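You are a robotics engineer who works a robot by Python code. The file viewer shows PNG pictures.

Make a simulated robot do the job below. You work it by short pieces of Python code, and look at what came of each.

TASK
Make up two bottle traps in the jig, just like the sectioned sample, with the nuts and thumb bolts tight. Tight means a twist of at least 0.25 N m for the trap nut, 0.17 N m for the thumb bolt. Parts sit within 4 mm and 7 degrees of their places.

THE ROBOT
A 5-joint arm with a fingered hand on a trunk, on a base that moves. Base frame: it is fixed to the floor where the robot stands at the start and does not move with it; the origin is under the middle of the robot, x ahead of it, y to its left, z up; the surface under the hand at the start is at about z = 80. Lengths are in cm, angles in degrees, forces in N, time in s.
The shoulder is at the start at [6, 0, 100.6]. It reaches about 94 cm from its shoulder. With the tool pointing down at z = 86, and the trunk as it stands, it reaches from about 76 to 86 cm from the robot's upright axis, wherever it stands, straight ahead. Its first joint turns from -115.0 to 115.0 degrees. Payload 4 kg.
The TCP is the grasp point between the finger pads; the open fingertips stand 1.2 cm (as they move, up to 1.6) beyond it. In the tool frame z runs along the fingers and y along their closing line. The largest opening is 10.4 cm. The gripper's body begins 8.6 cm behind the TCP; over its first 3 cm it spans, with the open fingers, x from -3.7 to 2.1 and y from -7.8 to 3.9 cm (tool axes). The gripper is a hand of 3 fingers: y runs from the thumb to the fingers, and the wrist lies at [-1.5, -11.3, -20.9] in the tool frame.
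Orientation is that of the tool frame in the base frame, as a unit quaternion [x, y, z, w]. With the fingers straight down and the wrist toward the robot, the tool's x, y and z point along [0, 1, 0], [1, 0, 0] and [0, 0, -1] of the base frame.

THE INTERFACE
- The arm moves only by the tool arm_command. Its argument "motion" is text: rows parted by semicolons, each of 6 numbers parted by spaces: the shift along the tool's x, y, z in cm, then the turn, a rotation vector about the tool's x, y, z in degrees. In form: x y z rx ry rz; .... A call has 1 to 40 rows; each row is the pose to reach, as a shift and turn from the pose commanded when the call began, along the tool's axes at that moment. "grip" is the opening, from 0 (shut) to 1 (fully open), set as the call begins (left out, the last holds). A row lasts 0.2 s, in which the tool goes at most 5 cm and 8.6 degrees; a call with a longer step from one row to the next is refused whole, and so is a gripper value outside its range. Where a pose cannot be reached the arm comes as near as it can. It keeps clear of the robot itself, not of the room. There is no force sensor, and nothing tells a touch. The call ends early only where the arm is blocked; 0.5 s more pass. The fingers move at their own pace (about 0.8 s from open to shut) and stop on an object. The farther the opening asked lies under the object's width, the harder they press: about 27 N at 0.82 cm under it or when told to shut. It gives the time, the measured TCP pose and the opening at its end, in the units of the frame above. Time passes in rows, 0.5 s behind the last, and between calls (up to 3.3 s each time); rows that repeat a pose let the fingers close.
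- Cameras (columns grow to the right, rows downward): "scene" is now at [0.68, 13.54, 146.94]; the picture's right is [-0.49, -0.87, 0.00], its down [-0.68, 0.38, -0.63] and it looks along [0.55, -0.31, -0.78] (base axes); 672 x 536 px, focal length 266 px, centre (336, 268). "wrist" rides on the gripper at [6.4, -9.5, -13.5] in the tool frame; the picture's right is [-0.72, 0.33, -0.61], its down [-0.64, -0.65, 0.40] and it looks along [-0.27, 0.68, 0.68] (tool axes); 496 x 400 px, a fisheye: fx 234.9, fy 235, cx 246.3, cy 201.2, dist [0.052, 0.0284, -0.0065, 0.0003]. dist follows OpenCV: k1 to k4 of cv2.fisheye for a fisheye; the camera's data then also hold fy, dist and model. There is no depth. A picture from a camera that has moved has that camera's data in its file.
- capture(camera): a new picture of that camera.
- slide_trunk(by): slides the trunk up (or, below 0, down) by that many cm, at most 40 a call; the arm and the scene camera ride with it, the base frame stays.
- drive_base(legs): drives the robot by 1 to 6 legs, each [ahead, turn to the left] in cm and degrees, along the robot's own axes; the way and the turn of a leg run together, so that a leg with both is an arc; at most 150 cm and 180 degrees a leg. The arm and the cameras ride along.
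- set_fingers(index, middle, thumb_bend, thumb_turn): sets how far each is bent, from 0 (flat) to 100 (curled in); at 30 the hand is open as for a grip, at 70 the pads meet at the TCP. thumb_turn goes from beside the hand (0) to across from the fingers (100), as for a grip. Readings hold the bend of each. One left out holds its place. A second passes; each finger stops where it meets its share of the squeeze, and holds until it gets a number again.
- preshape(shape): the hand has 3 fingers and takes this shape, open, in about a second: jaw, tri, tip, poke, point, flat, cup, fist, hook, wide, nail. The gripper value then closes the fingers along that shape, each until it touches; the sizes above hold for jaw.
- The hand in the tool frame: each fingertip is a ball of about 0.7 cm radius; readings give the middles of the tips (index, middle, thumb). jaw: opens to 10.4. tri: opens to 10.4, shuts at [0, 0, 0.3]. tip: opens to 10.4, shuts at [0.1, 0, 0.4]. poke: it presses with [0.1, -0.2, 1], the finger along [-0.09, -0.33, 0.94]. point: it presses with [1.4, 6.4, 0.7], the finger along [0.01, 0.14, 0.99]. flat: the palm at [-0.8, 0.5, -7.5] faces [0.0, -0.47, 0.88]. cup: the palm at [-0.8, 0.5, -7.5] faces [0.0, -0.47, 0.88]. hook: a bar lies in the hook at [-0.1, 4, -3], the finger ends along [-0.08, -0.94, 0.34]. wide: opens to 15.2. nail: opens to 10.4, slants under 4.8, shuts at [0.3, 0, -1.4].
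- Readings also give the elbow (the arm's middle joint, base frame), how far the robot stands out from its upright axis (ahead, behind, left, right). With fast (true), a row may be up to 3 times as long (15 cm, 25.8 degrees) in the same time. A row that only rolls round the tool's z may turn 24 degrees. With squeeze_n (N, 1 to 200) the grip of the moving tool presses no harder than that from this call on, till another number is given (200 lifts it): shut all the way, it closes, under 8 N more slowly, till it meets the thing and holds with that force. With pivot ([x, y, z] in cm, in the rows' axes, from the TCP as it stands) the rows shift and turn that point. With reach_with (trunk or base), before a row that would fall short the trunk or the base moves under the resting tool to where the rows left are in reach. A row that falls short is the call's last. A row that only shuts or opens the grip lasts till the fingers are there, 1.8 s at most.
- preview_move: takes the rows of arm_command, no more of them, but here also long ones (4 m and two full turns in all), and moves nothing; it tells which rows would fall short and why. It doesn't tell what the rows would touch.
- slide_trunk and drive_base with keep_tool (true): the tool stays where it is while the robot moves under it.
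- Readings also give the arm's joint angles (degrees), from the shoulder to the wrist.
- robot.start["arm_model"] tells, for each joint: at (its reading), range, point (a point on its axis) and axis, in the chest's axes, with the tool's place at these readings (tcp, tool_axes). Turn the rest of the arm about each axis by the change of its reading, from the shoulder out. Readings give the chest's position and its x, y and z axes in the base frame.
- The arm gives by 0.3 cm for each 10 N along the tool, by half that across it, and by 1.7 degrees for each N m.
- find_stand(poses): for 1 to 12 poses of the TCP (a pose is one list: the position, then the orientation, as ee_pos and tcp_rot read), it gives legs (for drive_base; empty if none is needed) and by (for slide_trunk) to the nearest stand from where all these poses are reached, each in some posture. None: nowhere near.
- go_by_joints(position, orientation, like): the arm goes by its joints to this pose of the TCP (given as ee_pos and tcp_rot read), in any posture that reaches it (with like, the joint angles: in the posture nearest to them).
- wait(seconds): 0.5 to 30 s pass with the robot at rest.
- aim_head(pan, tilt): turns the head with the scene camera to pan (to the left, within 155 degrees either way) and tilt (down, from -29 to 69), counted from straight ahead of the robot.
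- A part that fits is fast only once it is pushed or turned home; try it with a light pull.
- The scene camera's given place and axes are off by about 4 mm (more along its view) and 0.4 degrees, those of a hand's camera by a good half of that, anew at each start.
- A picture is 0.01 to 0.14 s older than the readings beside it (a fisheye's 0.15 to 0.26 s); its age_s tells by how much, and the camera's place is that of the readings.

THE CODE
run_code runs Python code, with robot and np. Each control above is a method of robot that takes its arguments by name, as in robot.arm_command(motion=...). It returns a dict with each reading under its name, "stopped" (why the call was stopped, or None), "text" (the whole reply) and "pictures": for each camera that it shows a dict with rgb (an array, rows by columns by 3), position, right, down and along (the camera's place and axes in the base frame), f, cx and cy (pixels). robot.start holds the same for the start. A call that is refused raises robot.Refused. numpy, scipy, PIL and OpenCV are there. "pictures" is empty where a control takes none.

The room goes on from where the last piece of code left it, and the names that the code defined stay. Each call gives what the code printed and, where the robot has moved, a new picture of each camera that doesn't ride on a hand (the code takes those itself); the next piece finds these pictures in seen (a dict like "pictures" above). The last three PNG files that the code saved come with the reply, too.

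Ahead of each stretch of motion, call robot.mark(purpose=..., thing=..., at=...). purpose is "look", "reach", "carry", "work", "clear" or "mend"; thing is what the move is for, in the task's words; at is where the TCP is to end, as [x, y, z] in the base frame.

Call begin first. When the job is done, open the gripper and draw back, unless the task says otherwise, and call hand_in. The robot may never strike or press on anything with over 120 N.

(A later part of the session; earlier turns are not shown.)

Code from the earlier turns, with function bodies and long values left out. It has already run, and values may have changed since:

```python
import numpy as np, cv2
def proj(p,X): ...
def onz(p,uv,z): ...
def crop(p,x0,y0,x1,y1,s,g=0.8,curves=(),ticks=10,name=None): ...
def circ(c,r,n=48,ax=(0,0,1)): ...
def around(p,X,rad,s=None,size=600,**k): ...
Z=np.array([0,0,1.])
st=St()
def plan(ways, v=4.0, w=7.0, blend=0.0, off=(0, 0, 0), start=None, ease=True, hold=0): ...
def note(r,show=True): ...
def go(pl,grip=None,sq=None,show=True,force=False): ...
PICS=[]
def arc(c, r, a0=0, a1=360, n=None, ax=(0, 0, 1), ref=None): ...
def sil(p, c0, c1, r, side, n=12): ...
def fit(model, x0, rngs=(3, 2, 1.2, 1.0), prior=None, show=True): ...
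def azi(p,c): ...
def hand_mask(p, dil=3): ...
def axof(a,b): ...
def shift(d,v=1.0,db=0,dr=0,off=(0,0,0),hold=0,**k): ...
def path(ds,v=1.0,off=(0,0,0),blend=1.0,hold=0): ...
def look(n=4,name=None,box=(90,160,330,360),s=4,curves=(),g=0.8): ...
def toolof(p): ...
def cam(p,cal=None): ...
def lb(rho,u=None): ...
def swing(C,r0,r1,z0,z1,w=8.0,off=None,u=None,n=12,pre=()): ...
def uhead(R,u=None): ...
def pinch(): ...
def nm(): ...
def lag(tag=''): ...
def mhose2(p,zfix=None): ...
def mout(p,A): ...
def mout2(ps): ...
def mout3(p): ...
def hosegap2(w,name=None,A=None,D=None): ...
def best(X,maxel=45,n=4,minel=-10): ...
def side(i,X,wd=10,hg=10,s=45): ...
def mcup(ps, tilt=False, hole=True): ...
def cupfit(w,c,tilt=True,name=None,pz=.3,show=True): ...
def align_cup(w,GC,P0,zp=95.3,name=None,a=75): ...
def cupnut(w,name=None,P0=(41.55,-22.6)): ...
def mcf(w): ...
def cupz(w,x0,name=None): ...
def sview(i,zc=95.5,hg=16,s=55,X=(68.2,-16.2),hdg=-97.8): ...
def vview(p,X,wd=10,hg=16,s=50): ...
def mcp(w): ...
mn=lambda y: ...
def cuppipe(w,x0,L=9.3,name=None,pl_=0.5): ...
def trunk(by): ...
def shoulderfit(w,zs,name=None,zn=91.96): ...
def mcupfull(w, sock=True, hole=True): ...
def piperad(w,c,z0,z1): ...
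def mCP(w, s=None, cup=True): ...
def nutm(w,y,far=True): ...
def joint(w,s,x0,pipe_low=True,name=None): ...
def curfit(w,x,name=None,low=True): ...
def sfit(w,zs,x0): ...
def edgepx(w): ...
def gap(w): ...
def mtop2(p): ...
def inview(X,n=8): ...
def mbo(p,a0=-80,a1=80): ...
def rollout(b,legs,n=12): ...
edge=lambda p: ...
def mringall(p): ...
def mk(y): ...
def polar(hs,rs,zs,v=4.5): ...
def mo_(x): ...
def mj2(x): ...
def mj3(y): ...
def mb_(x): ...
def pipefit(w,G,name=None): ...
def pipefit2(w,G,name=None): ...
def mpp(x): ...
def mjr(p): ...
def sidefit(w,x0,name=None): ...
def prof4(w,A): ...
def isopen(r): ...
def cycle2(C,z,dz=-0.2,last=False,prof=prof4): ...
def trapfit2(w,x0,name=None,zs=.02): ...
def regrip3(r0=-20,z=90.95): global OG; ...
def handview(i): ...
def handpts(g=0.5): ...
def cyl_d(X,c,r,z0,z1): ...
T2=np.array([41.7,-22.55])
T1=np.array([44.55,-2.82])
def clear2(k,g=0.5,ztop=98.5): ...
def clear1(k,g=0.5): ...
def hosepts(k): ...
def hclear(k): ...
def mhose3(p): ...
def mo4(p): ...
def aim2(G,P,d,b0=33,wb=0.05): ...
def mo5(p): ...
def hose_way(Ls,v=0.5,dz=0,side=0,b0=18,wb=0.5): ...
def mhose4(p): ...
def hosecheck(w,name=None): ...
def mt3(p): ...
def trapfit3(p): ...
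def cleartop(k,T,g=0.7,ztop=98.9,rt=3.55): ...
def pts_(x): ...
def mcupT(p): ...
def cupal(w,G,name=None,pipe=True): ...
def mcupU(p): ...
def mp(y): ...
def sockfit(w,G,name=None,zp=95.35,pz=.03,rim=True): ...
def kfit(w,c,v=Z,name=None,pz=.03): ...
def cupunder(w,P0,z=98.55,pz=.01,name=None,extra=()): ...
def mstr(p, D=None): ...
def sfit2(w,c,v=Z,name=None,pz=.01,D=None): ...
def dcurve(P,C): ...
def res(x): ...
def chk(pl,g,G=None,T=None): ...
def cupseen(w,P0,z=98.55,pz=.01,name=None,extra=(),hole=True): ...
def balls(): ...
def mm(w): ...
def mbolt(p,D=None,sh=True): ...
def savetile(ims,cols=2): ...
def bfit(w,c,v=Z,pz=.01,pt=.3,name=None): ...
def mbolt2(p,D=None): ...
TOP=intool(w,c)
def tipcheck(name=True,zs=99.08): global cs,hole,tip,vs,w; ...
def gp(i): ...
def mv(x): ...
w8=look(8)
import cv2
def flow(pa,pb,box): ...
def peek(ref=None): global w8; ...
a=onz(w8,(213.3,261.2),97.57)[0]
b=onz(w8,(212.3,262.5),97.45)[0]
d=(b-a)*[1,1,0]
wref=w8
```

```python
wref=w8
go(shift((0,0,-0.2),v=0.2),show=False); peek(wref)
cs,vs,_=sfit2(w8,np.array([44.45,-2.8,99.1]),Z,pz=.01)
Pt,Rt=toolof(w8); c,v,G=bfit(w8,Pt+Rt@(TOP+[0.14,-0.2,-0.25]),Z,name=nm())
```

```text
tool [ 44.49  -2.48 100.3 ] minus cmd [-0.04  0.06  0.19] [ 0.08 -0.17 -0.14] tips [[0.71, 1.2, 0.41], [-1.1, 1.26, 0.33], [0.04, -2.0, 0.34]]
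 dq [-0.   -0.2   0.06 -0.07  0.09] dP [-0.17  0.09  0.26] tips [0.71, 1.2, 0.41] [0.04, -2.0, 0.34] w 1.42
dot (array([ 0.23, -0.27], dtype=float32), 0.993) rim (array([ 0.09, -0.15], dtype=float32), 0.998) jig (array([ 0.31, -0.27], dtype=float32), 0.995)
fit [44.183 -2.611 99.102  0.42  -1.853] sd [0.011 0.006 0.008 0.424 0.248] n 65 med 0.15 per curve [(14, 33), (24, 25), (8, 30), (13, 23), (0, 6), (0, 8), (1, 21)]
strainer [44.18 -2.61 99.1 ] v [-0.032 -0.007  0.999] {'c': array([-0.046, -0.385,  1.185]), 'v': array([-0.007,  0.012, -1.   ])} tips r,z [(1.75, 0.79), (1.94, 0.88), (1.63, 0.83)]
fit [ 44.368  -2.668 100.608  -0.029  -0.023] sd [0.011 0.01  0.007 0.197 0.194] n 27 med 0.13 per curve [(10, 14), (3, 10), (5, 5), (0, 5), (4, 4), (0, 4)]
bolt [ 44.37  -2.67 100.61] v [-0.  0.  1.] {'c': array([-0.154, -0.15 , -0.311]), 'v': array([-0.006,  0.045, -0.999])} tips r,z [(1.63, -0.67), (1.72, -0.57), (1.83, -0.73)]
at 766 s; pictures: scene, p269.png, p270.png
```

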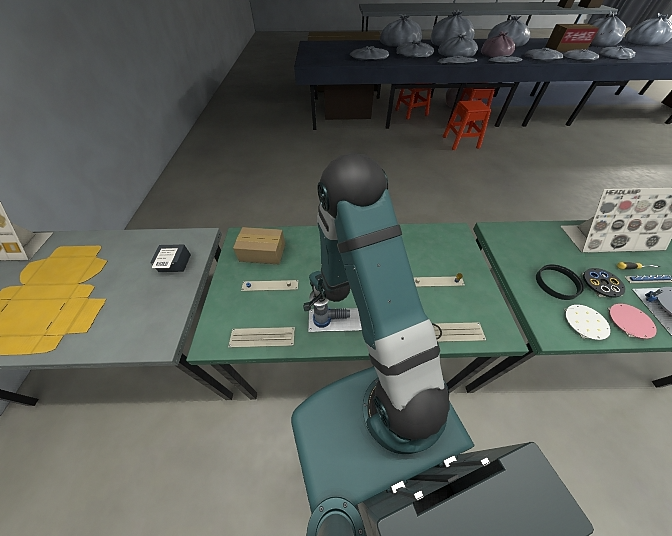

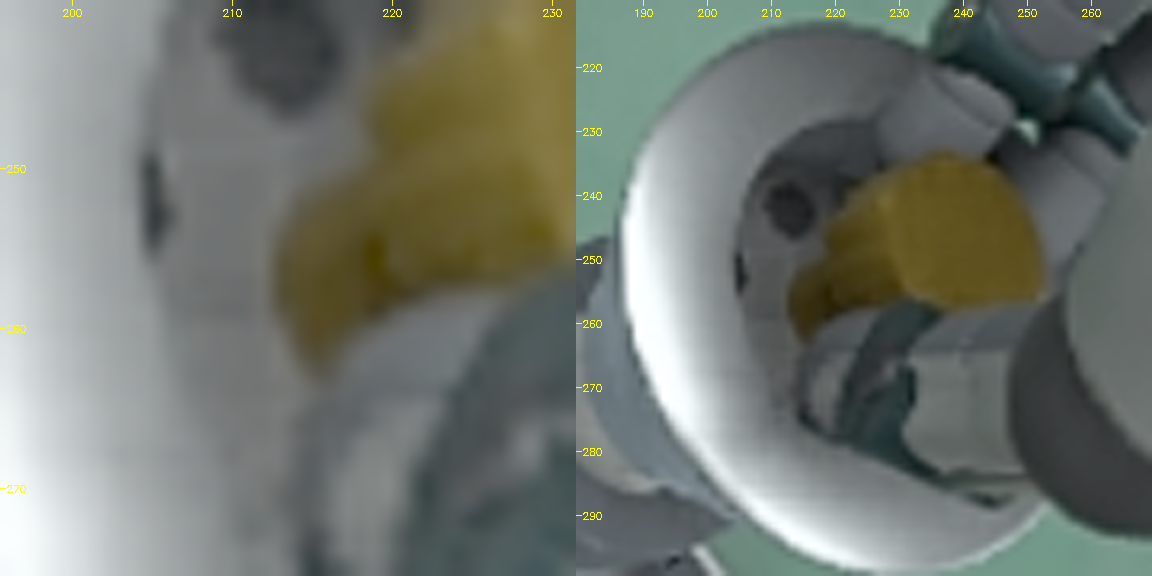

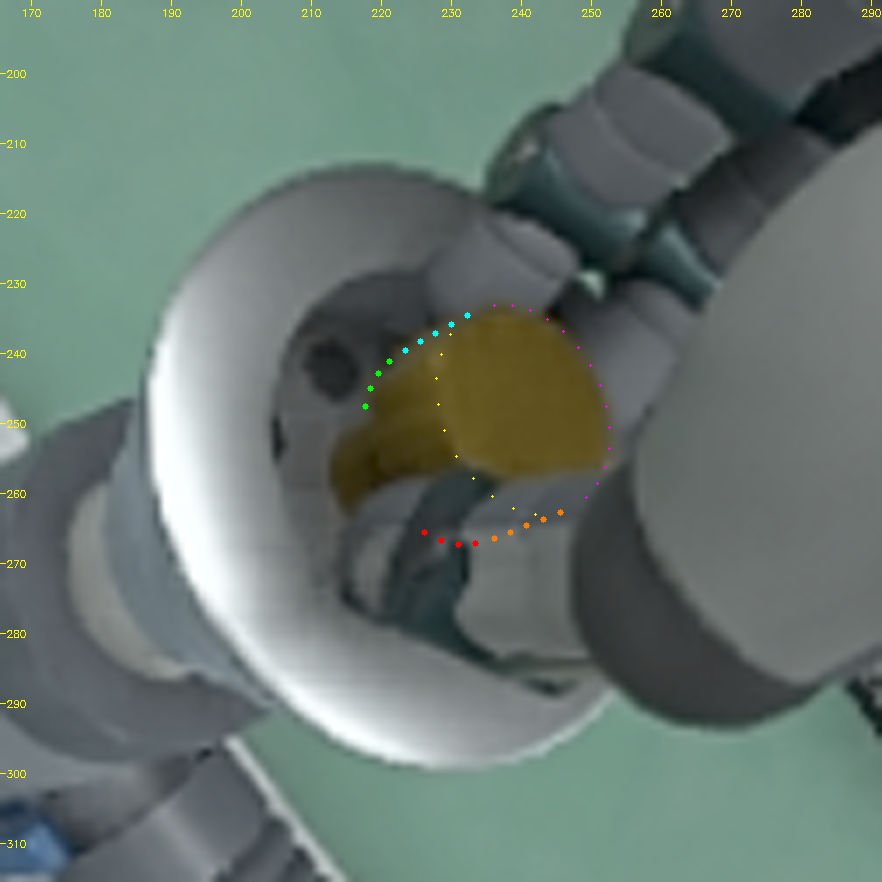

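```python
robot.mark(purpose='work',thing='thumb bolt',at=[44.4,-2.7,100.6])
go(shift((0,0,0.15),v=0.2),show=False)
go(shift((0,0,0.2),v=0.2),grip=0.45,show=False)
OFFP=np.array([0.3,0.0,0.36]); BC=np.array([44.35,-2.7])
c0=st.P+st.R@OFFP
pl=plan([(c0[0],c0[1],c0[2]+1.8,st.beta,st.rho,1.2)]+[(*BC,102.8,lb(r),r) for r in (-15,-30,-40,-50)],off=OFFP,w=8,v=3,blend=0.5)
print([round(cleartop(k,T1,0.45,99.2),1) for k in pl],[round(cleartop(k,T2,0.45,99.2),1) for k in pl])
go(pl,show=False)
r=robot.preshape(shape='tip'); note(r); print(r['fingertips'],r['bend'])
w=look(4,name=nm(),box=(100,150,330,360),s=4,curves=[circ(np.array([*BC,100.6]),1.17,24)])
```

```text
[np.float64(0.4), np.float64(1.2), np.float64(2.2), np.float64(2.5), np.float64(2.7), np.float64(2.7), np.float64(2.6), np.float64(2.6), np.float64(2.5), np.float64(2.5), np.float64(2.5)] [np.float64(14.6), np.float64(14.9), np.float64(14.6), np.float64(14.1), np.float64(13.7), np.float64(13.5), np.float64(13.3), np.float64(13.1), np.float64(13.0), np.float64(13.0), np.float64(13.0)]
t 771.4 stopped None ee [44.29, -2.63, 103.31] err [-0.05  0.1   0.04] rot err [-0.1 -0.1  0. ] w 9.53 bend [31.0, 90.0, 33.0, 98.0] q [ -6.8  42.  142.6 -59.6 -50. ] H 132.48
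[[-0.05, 5.53, 0.29], [-0.92, -0.35, -4.33], [0.06, -5.89, 0.26]] [31.0, 90.0, 33.0, 98.0]
tool [ 44.3   -2.64 103.26] minus cmd [-0.03  0.09 -0.  ] [-0.01 -0.05  0.08] tips [[-0.05, 5.53, 0.29], [-0.92, -0.35, -4.33], [0.06, -5.89, 0.26]]
at 774 s; pictures: scene, p271.png
```

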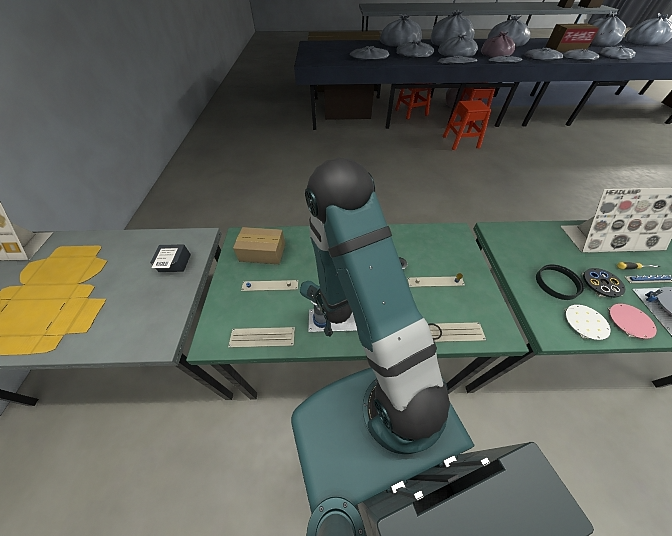

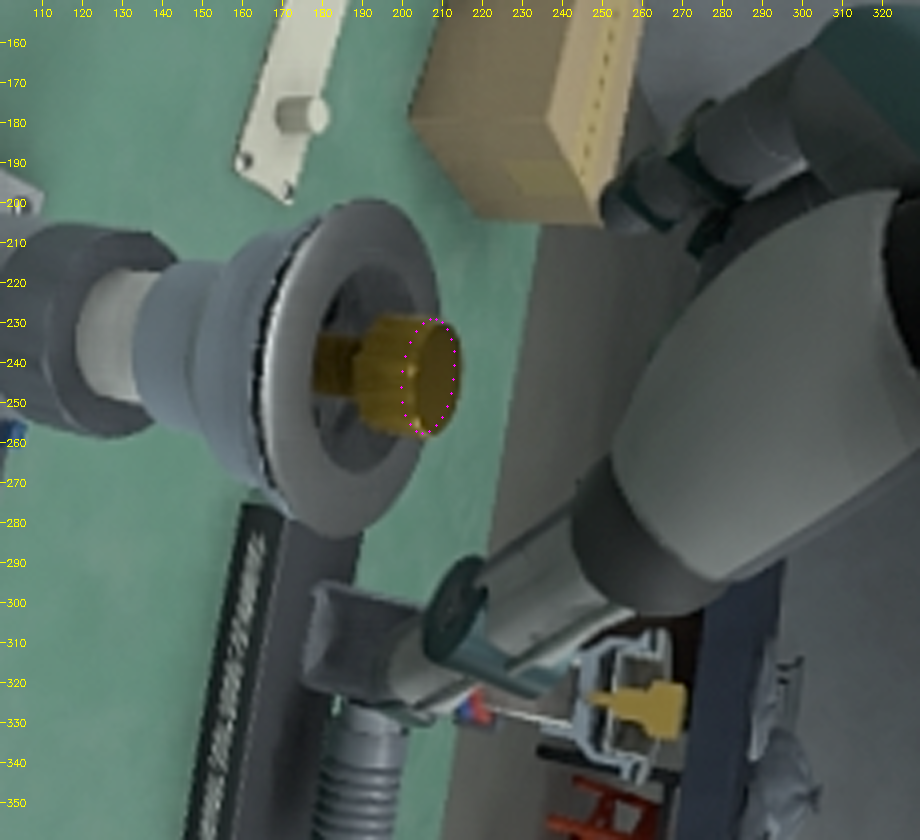

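```python
BD=(1.16,1.35)
def mtop(p):
    # x: strainer rim centre(3), tilt(2), bolt top height over rim, bolt offset across the view, along the view
    def m(x):
        c=np.array(x[:3]); v=axof(x[3],x[4])[:,2]; az=azi(p,c); a=np.radians(az); e=np.array([np.cos(a),np.sin(a),0]); s=np.cross(Z,e)
        b=c+v*x[5]+s*x[6]+e*x[7]; r,h=BD
        return [(p,arc(c,3.555,az+30,az+110,ax=v),'rgb',0),(p,arc(c,3.555,az-110,az-35,ax=v),'rgb',0),(p,arc(c+v*.085,2.198,az+110,az+155,ax=v),'rgb',0),(p,arc(c+v*.085,2.198,az+205,az+250,ax=v),'rgb',0),(p,arc(c+v*.085,2.198,az+45,az+85,ax=v),'L',1),(p,arc(c+v*.085,2.198,az-85,az-45,ax=v),'L',1),
                (p,arc(b,r,az-80,az+80,ax=v,n=14),'rgb',0),(p,arc(b,r,az+120,az+240,ax=v,n=10),'rgb',0)]+[(p,sil(p,b-v*.15,b-v*(h-.15),1.22,k,5),'rgb',0) for k in (1,-1)]
    return m
def topfit(w,C,h=1.65,name=None,zs=99.1,show=True):
    m=mtop(w); x=fit(m,[*C,zs,0,0,h,0,0],prior=[.3,.3,.3,1.5,1.5,.5,.3,.03],rngs=(3,2,1.2,1),show=show)
    c=x[:3]; v=axof(x[3],x[4])[:,2]; a=np.radians(azi(w,c)); e=np.array([np.cos(a),np.sin(a),0]); b=c+v*x[5]+np.cross(Z,e)*x[6]+e*x[7]
    print('rim',c.round(2),'v',v.round(3),'bolt over rim %.3f side %.2f'%(x[5],x[6]),'top',b.round(2),'az',round(azi(w,c)))
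    if name: around(w,c+Z*.3,4.5,size=900,curves=[k[1][0] for k in m(x)],name=name,g=0.7)
    return x,b
x,b=topfit(w,BC,name=nm())
```

```text
fit [44.269 -2.707 99.164  0.148  0.637  1.68  -0.016  0.018] sd [0.044 0.007 0.025 0.16  0.252 0.022 0.012 0.037] n 93 med 0.18 per curve [(13, 13), (12, 12), (7, 7), (7, 7), (6, 6), (6, 6), (14, 14), (10, 10), (5, 5), (5, 5)]
rim [44.27 -2.71 99.16] v [ 0.011 -0.003  1.   ] bolt over rim 1.680 side -0.02 top [ 44.31  -2.73 100.84] az 1
at 774 s; pictures: p272.png
```

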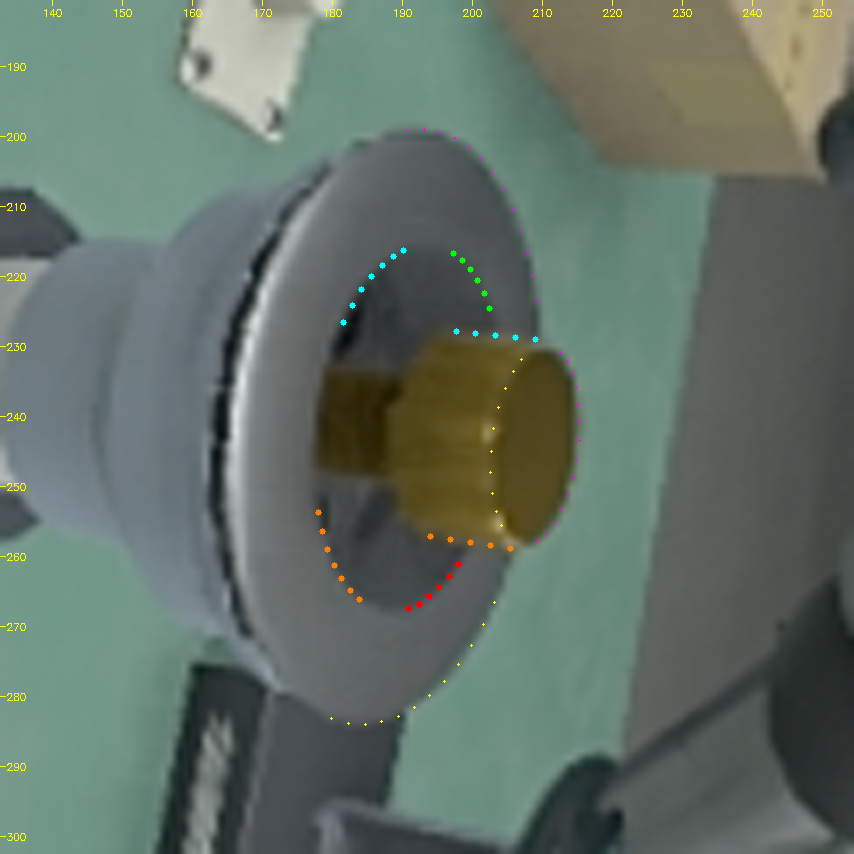

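```python
UP=np.array([0,1.0,0.005]); OFFP=np.array([0.05,-0.08,0.35]); BC=np.array([44.33,-2.72])
def headin(w,zt):
    # head top in the picture at known height -> offset of pinch centre from the axis
    m=mbolt(w,BD); x=fit(m,[*BC,zt,0,0],prior=[1,1,.3,.3,.3],rngs=(3,2,1.2,1),show=False); return x[:3]
go(plan([(*BC,100.25,lb(-55,UP),-55,1.0)],off=OFFP),grip=0.4,show=False)
w=look(4); x,b=topfit(w,BC,name=nm()); Pt,Rt=toolof(w); print('pinch',(Pt+Rt@pinch()[0]).round(2),pinch())
```

```text
tool [ 44.21  -2.53 100.49] minus cmd [ 0.    0.03 -0.06] [-0.16  0.04  0.01] tips [[-0.01, 2.76, 0.28], [-0.9, -0.48, -4.82], [-0.02, -3.02, 0.28]]
fit [44.455 -2.628 99.09   0.089  0.705  1.715 -0.126  0.007] sd [0.127 0.029 0.063 0.294 0.278 0.024 0.02  0.022] n 57 med 0.14 per curve [(13, 13), (0, 12), (6, 7), (3, 7), (0, 6), (0, 6), (13, 14), (9, 10), (5, 5), (0, 5)]
rim [44.46 -2.63 99.09] v [ 0.012 -0.002  1.   ] bolt over rim 1.715 side -0.13 top [ 44.49  -2.76 100.81] az 2
pinch [ 44.31  -2.74 100.29] (array([-0.015, -0.13 ,  0.28 ]), array([0.002, 1.   , 0.   ]))
at 777 s; pictures: scene, p273.png
```

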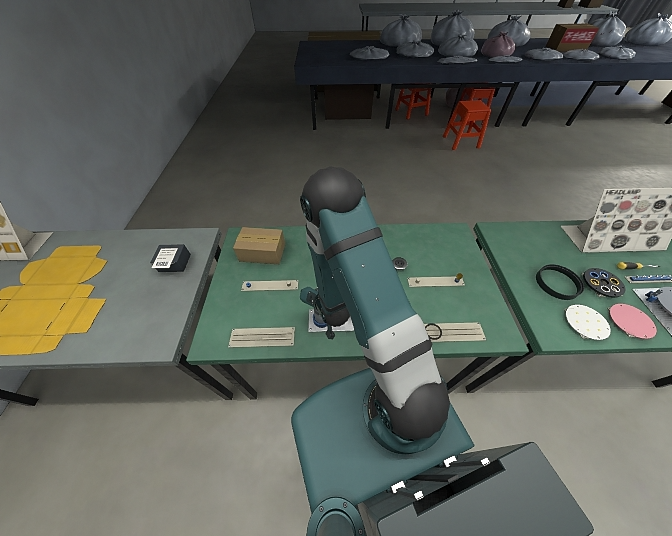

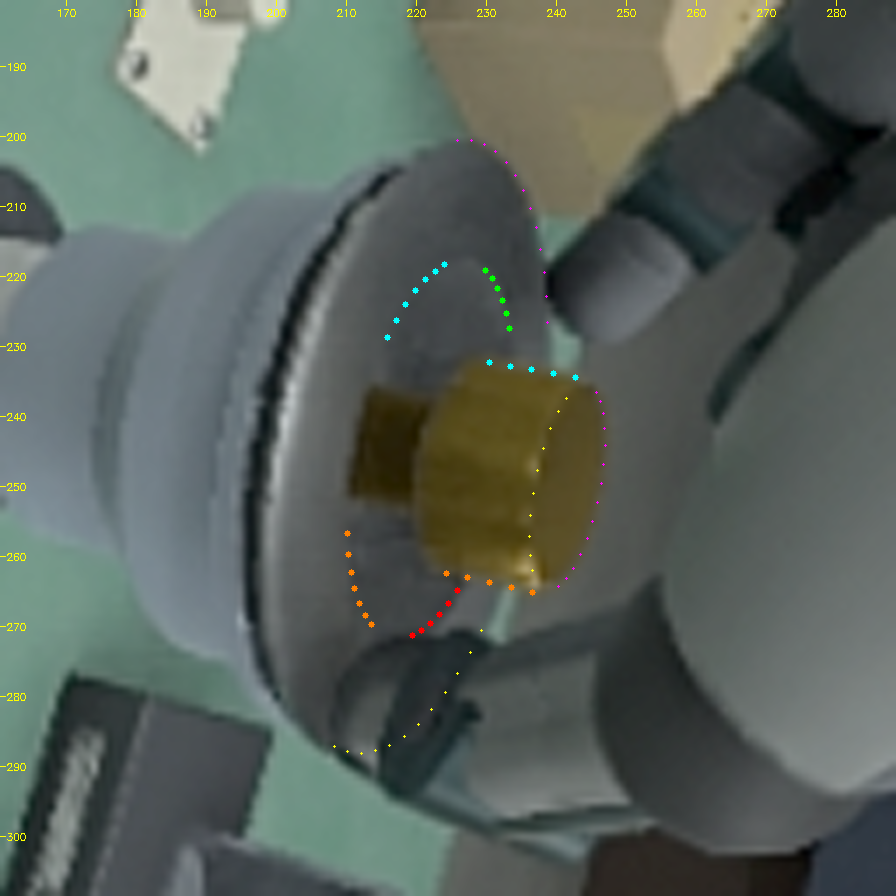

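```python
go(shift((0,0,0)),grip=0,sq=8,show=False)
w=look(4,name=nm(),box=(180,190,290,300),s=8); print(pinch(),st.r['gripper_width']); lag()
```

```text
tool [ 44.23  -2.48 100.49] minus cmd [ 0.03  0.08 -0.06] [-0.13  0.02  0.03] tips [[0.05, 1.64, 0.42], [-0.84, -0.37, -5.18], [-0.01, -1.88, 0.31]]
(array([ 0.02 , -0.12 ,  0.365]), array([0.017, 0.999, 0.031])) 2.06
 dq [-0.03  0.27 -0.29  0.03 -0.1 ] dP [-0.09  0.03 -0.03] tips [0.05, 1.64, 0.42] [-0.01, -1.88, 0.31] w 2.06
at 779 s; pictures: scene, p274.png
```

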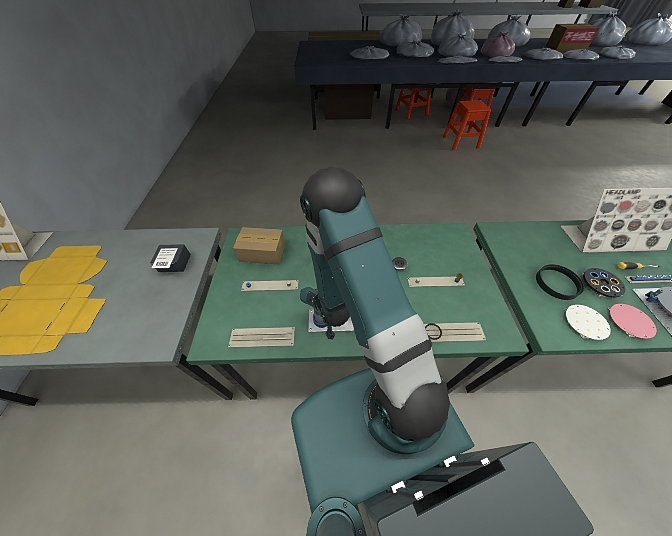

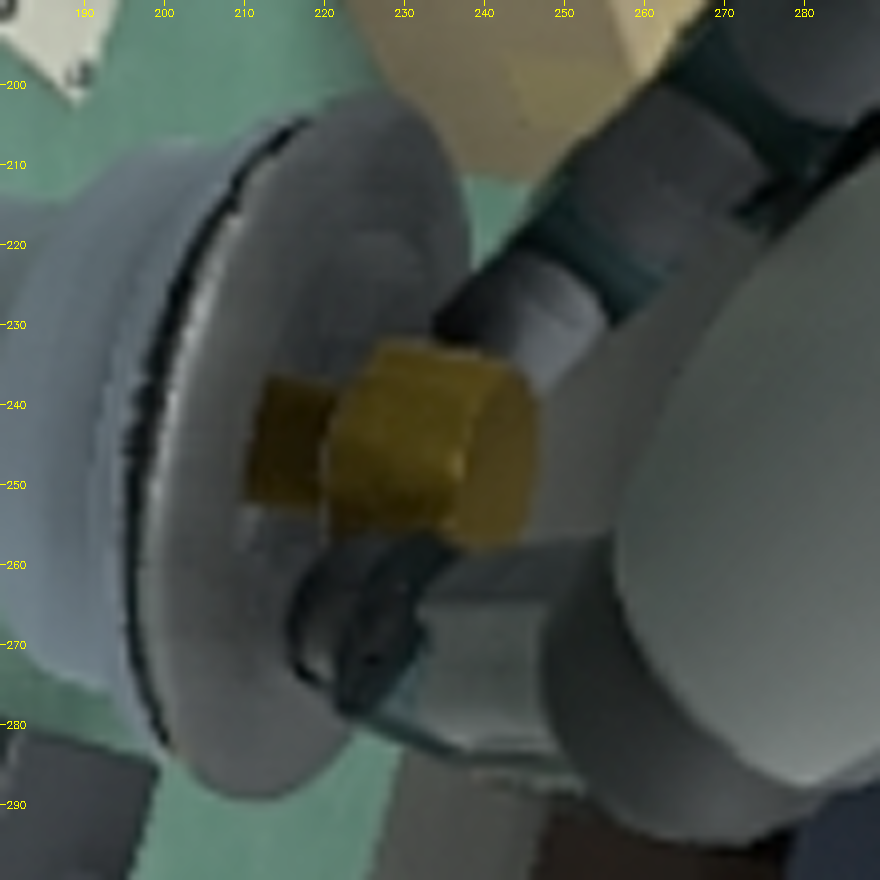

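```python
OFFP=np.array([0.03,-0.12,0.36]); UP=np.array([0.01,1,0.015]); UP/=np.linalg.norm(UP)
c=st.P+st.R@OFFP; print(c.round(2))
pl=swing(c[:2],st.rho,55,c[2],c[2]-0.18,off=OFFP,u=UP,w=8.0)
print(len(pl),[round(cleartop(k,T2,0.3,99.2),1) for k in pl],all(k['ok'] for k in pl))
h0=uhead(st.R,UP)
go(pl,show=False); print('turned',h0-uhead(st.R,UP)); lag()
w=look(4,name=nm(),box=(170,190,300,310),s=7); print(pinch(),st.r['gripper_width'])
```

```text
[ 44.33  -2.77 100.26]
18 [np.float64(13.3), np.float64(13.4), np.float64(13.4), np.float64(13.5), np.float64(13.7), np.float64(13.9), np.float64(14.1), np.float64(14.4), np.float64(14.5), np.float64(14.5), np.float64(14.0), np.float64(13.5), np.float64(13.0), np.float64(12.0), np.float64(10.8), np.float64(9.7), np.float64(8.9), np.float64(8.6)] True
turned 88.87645554328256
 dq [ 0.09 -0.05 -0.01  0.05  0.2 ] dP [-0.18 -0.06  0.11] tips [0.07, 1.57, 0.46] [0.11, -1.83, 0.3] w 1.98
tool [ 44.26  -3.08 100.43] minus cmd [-0.03 -0.03  0.11] [ 0.13  0.04 -0.08] tips [[0.07, 1.57, 0.46], [-0.96, -0.22, -5.86], [0.11, -1.83, 0.3]]
(array([ 0.09, -0.13,  0.38]), array([-0.012,  0.999,  0.047])) 1.98
at 783 s; pictures: scene, p275.png
```

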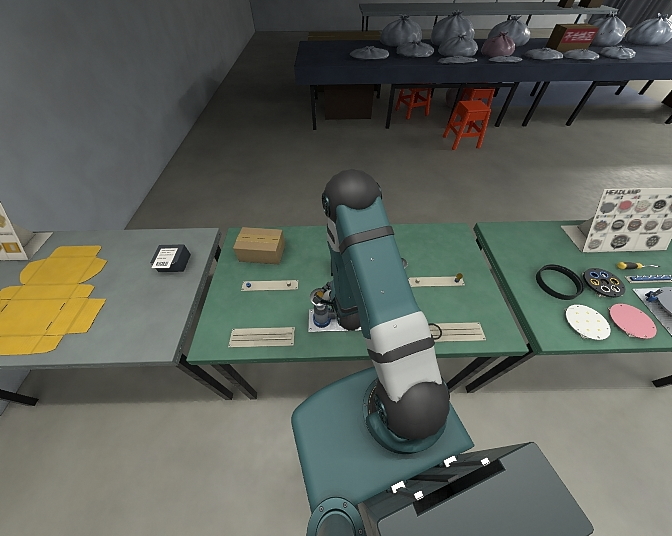

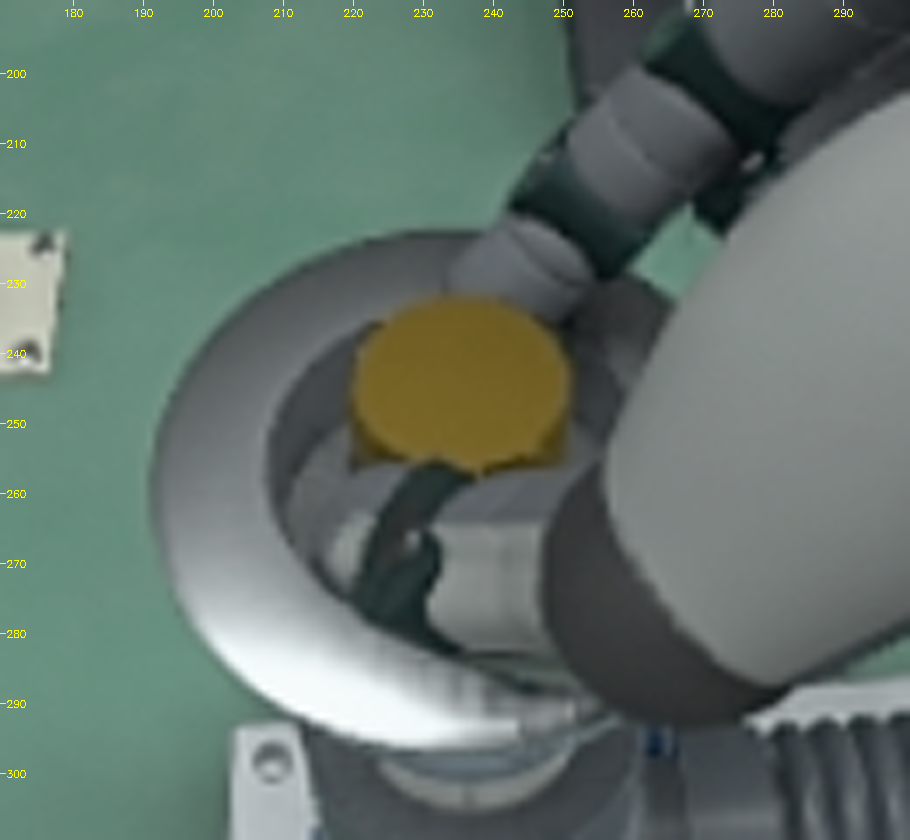

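```python
def bback(z=100.25,r0=-55,g=0.4):
    c=st.P+st.R@OFFP
    go(swing(BC,st.rho,r0,c[2],z,off=OFFP,u=UP,w=8.4),grip=g,show=False)
def bstroke(r1=55,dz=-0.18,sq=8,w=8.0):
    go(shift((0,0,0)),grip=0,sq=sq,show=False); w0=st.r['gripper_width']; p0=pinch()[0]
    if w0<1.6 or abs(p0[1]-OFFP[1])>0.45: print('BAD PINCH',st.r['fingertips'],w0); return False
    c=st.P+st.R@OFFP
    go(swing(BC,st.rho,r1,c[2],c[2]+dz,off=OFFP,u=UP,w=w),show=False); lag('w0 %.2f'%w0)
    return st.r['gripper_width']>w0-0.35
BC=np.array([44.33,-2.75])
bback(); w=look(4); x,b=topfit(w,BC,name=nm())
```

```text
tool [ 44.15  -2.55 100.56] minus cmd [-0.05 -0.01  0.02] [-0.02 -0.03 -0.11] tips [[-0.08, 2.83, 0.39], [-0.95, -0.44, -4.74], [-0.03, -2.91, 0.34]]
fit [44.323 -2.667 99.087  0.103  0.611  1.679 -0.084  0.007] sd [0.105 0.024 0.05  0.231 0.228 0.019 0.018 0.019] n 56 med 0.12 per curve [(13, 13), (0, 12), (4, 7), (3, 7), (1, 6), (0, 6), (12, 14), (10, 10), (5, 5), (0, 5)]
rim [44.32 -2.67 99.09] v [ 0.011 -0.002  1.   ] bolt over rim 1.679 side -0.08 top [ 44.35  -2.75 100.77] az 2
at 787 s; pictures: scene, p276.png
```

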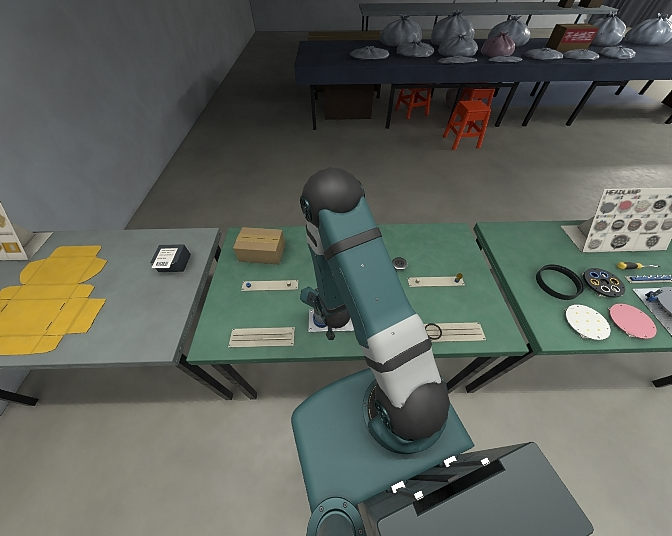

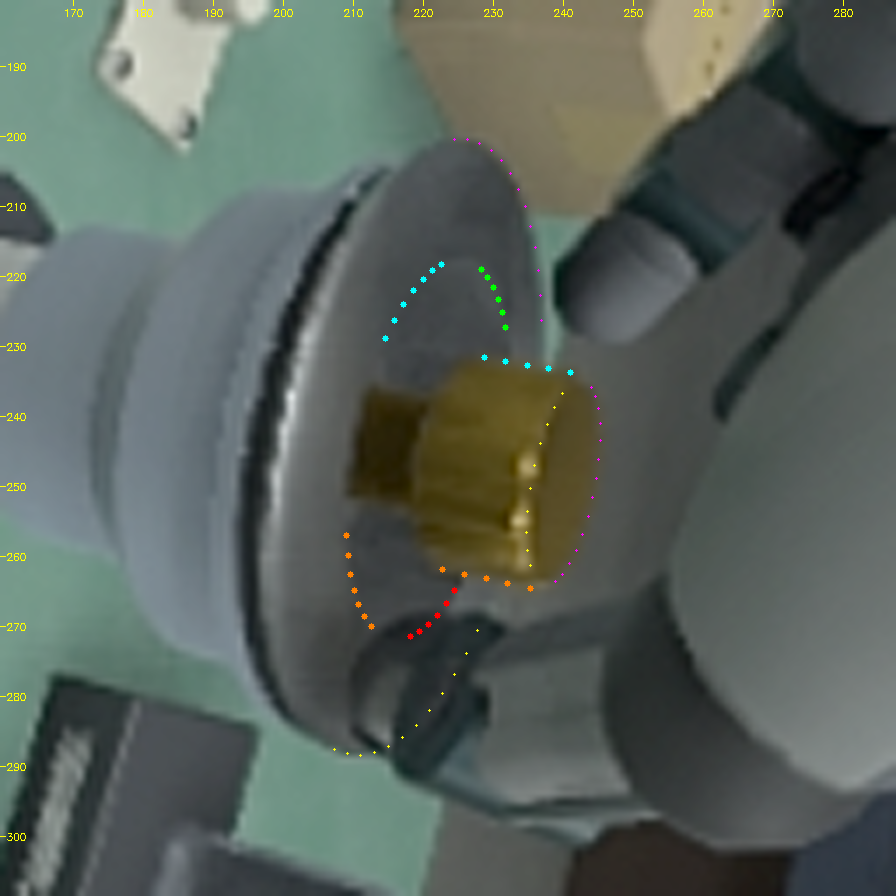

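```python
from scipy.ndimage import map_coordinates
def bprof(w,C=None):
    C=BC if C is None else C
    m=mtop(w); x=fit(m,[*C,99.1,0,0,1.55,0,0],prior=[.3,.3,.3,1.5,1.5,.5,.3,.03],rngs=(3,2,1.2,1),show=False)
    c=x[:3]; a=np.radians(azi(w,c)); e=np.array([np.cos(a),np.sin(a),0]); s=np.cross(Z,e)
    zs=np.arange(-1.4,3.2,0.01); im=np.asarray(w['rgb'],float); Y=(im[...,0]+im[...,1]-2*im[...,2])/(im.sum(2)+20); pr=0
    for k in (-.3,-.15,0,.15,.3):
        uv=proj(w,c+s*(x[6]+k)+zs[:,None]*Z); pr=pr+map_coordinates(Y,[uv[:,1],uv[:,0]],order=1)/5
    th=0.5*(np.median(pr[(zs>0)&(zs<1.4)])+np.median(pr[zs>2.8])); i=np.where(pr>th)[0]
    return round(x[5],3),round(zs[i[0]],2),round(zs[i[-1]],2),round(zs[i[-1]]-zs[i[0]],2),c.round(2).tolist(),round(x[6],2)
def withmask(p):
    if 'mask' not in p: p=cam(p); p['mask']=hand_mask(p)
    return p
print(bprof(w))
for i in range(3):
    if not bstroke(): break
    bback(); w=look(4); print(bprof(w))
crop(w,180,190,290,300,8,name=nm())
```

```text
(np.float64(1.682), np.float64(-0.87), np.float64(1.97), np.float64(2.84), [44.33, -2.66, 99.08], np.float64(-0.09))
w0 2.27 dq [ 0.11 -0.06  0.21 -0.26 -0.2 ] dP [-0.19 -0.02  0.26] tips [-0.05, 1.52, 0.35] [0.13, -1.87, 0.21] w 1.99
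tool [ 44.2   -2.48 100.62] minus cmd [-0.01  0.06  0.07] [ 0.01 -0.16  0.04] tips [[0.0, 2.77, 0.41], [-0.95, -0.34, -4.6], [0.03, -2.91, 0.34]]
(np.float64(1.665), np.float64(-0.84), np.float64(1.94), np.float64(2.78), [44.35, -2.8, 99.2], np.float64(-0.04))
w0 2.07 dq [ 0.01  0.04  0.11 -0.36 -0.1 ] dP [-0.18 -0.11  0.12] tips [0.12, 1.49, 0.41] [0.12, -1.75, 0.25] w 1.9
tool [ 44.31  -2.54 100.58] minus cmd [0.1  0.   0.04] [-0.19  0.07  0.  ] tips [[-0.04, 2.84, 0.44], [-0.77, -0.38, -4.66], [-0.04, -2.89, 0.3]]
(np.float64(1.682), np.float64(-0.86), np.float64(1.98), np.float64(2.84), [44.65, -2.71, 99.07], np.float64(-0.13))
w0 2.02 dq [ 0.01  0.04  0.01 -0.26  0.1 ] dP [-0.03 -0.03  0.03] tips [0.11, 1.54, 0.41] [0.09, -1.91, 0.2] w 1.85
tool [ 44.18  -2.52 100.6 ] minus cmd [-0.02  0.02  0.06] [ 0.07  0.01 -0.12] tips [[0.04, 2.8, 0.4], [-0.91, -0.38, -4.78], [0.02, -2.91, 0.23]]
(np.float64(1.631), np.float64(-0.8), np.float64(1.94), np.float64(2.74), [44.21, -2.93, 99.23], np.float64(0.06))
at 816 s; pictures: scene, p277.png
```

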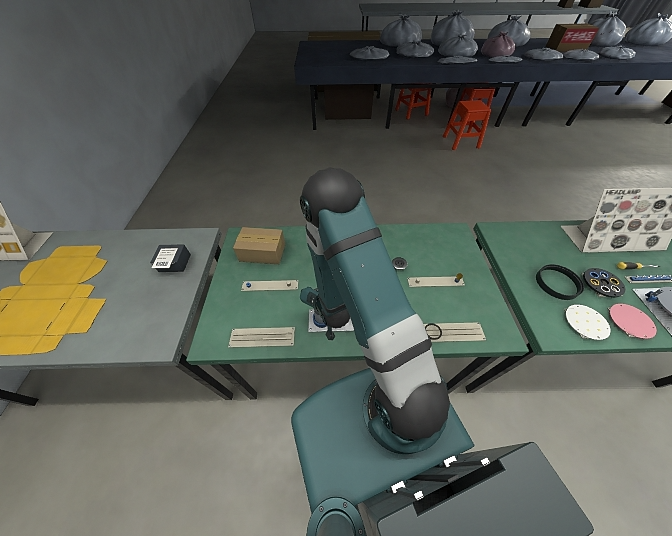

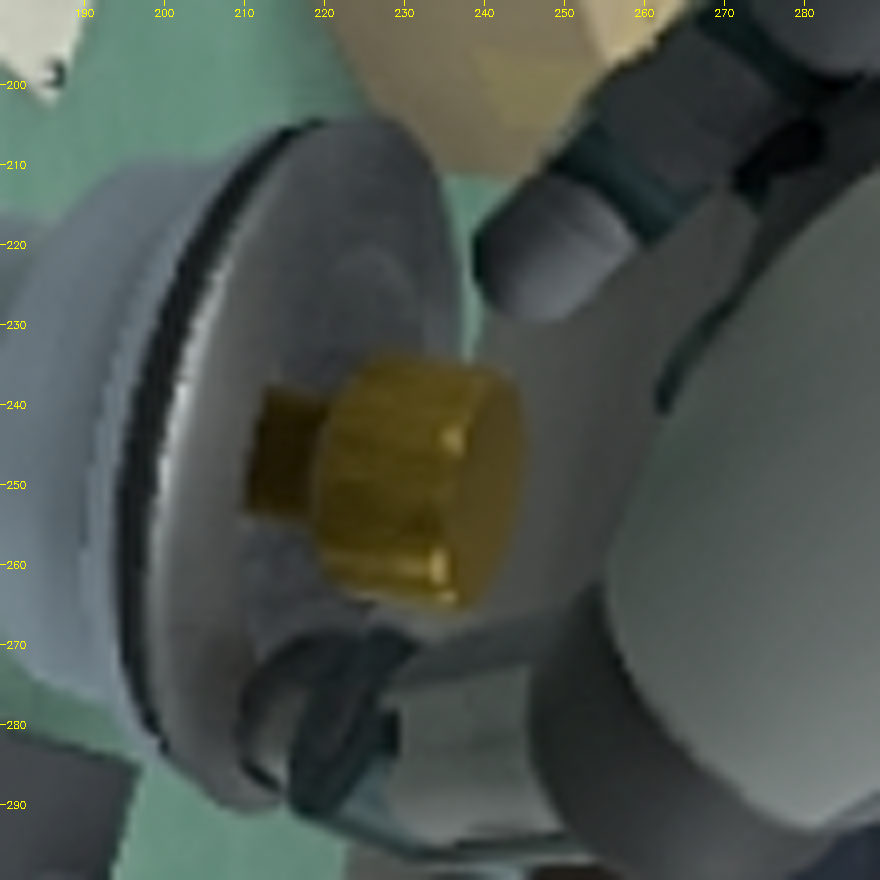

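```python
idx=[i for i in range(len(PICS)-10,len(PICS)) if abs(gp(i)['position'][2]-gp(len(PICS)-1)['position'][2])<0.5]
print([(i,gp(i)['position'].round(2)) for i in idx])
ref=gp(idx[0]); ims=[]
for i in idx:
    p=gp(i); f,cc=flow(ref,p,(165,204,192,280)); fb,_=flow(ref,p,(170,170,200,205))
    print(i,'cup',f,cc,'bg',fb)
    M=np.array([[1,0,f[0]],[0,1,f[1]]],np.float32)
    q=dict(p); q['rgb']=cv2.warpAffine(np.asarray(p['rgb'],np.float32),M,(496,400),flags=cv2.INTER_CUBIC|cv2.WARP_INVERSE_MAP).clip(0,255)
    ims.append(crop(q,185,195,253,295,6,g=0.7))
savetile(ims,3)
```

```text
[(327, array([ 27.03,  -3.37, 106.77])), (328, array([ 27.05,  -3.34, 106.76])), (330, array([ 26.86,  -3.42, 106.5 ])), (331, array([ 26.89,  -3.39, 106.52])), (332, array([ 27.02,  -3.42, 106.56])), (333, array([ 26.89,  -3.39, 106.56]))]
327 cup [0. 0.] 1.0 bg [0. 0.]
328 cup [-0.24  0.35] 0.985 bg [0.02 0.25]
330 cup [-2.09  0.16] 0.964 bg [-3.42 -0.19]
331 cup [-2.31  1.54] 0.939 bg [-3.8   0.39]
332 cup [-1.89 -0.08] 0.969 bg [-2.97 -0.57]
333 cup [-1.76  1.51] 0.928 bg [-3.33  0.32]
at 816 s; pictures: p278.png
```

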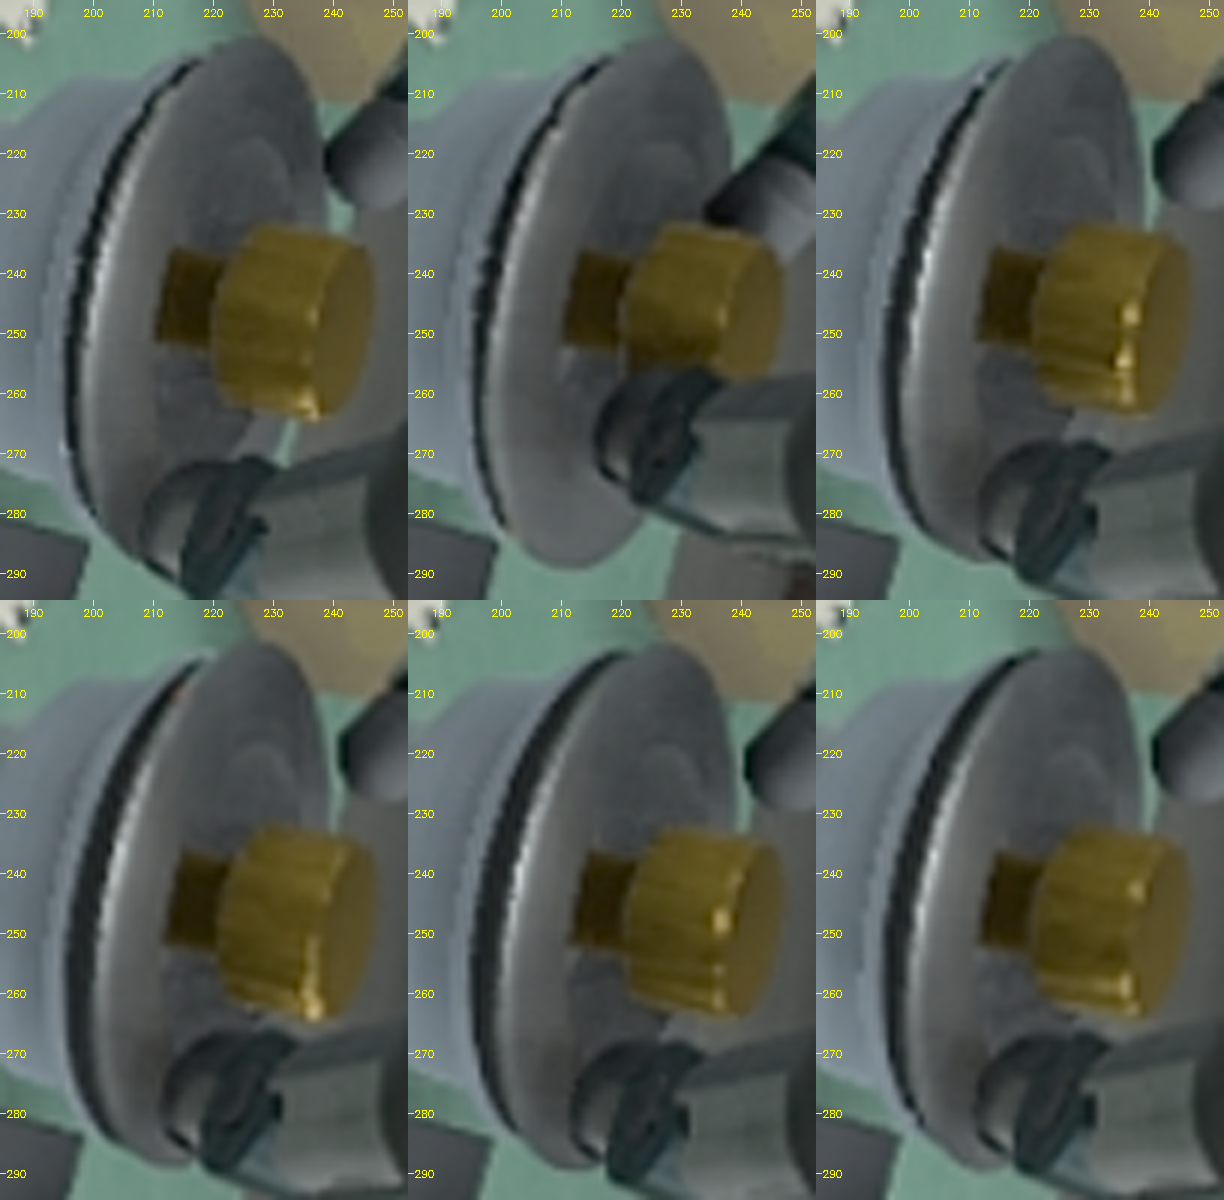

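```python
p=gp(329); print(p['position'])
crop(gp(326),100,190,230,300,8,name=nm(),g=0.7)
crop(w,110,180,260,310,7,name=nm(),g=0.7)
```

```text
[ 33.732  -1.552 115.337]
at 816 s; pictures: p279.png, p280.png
```

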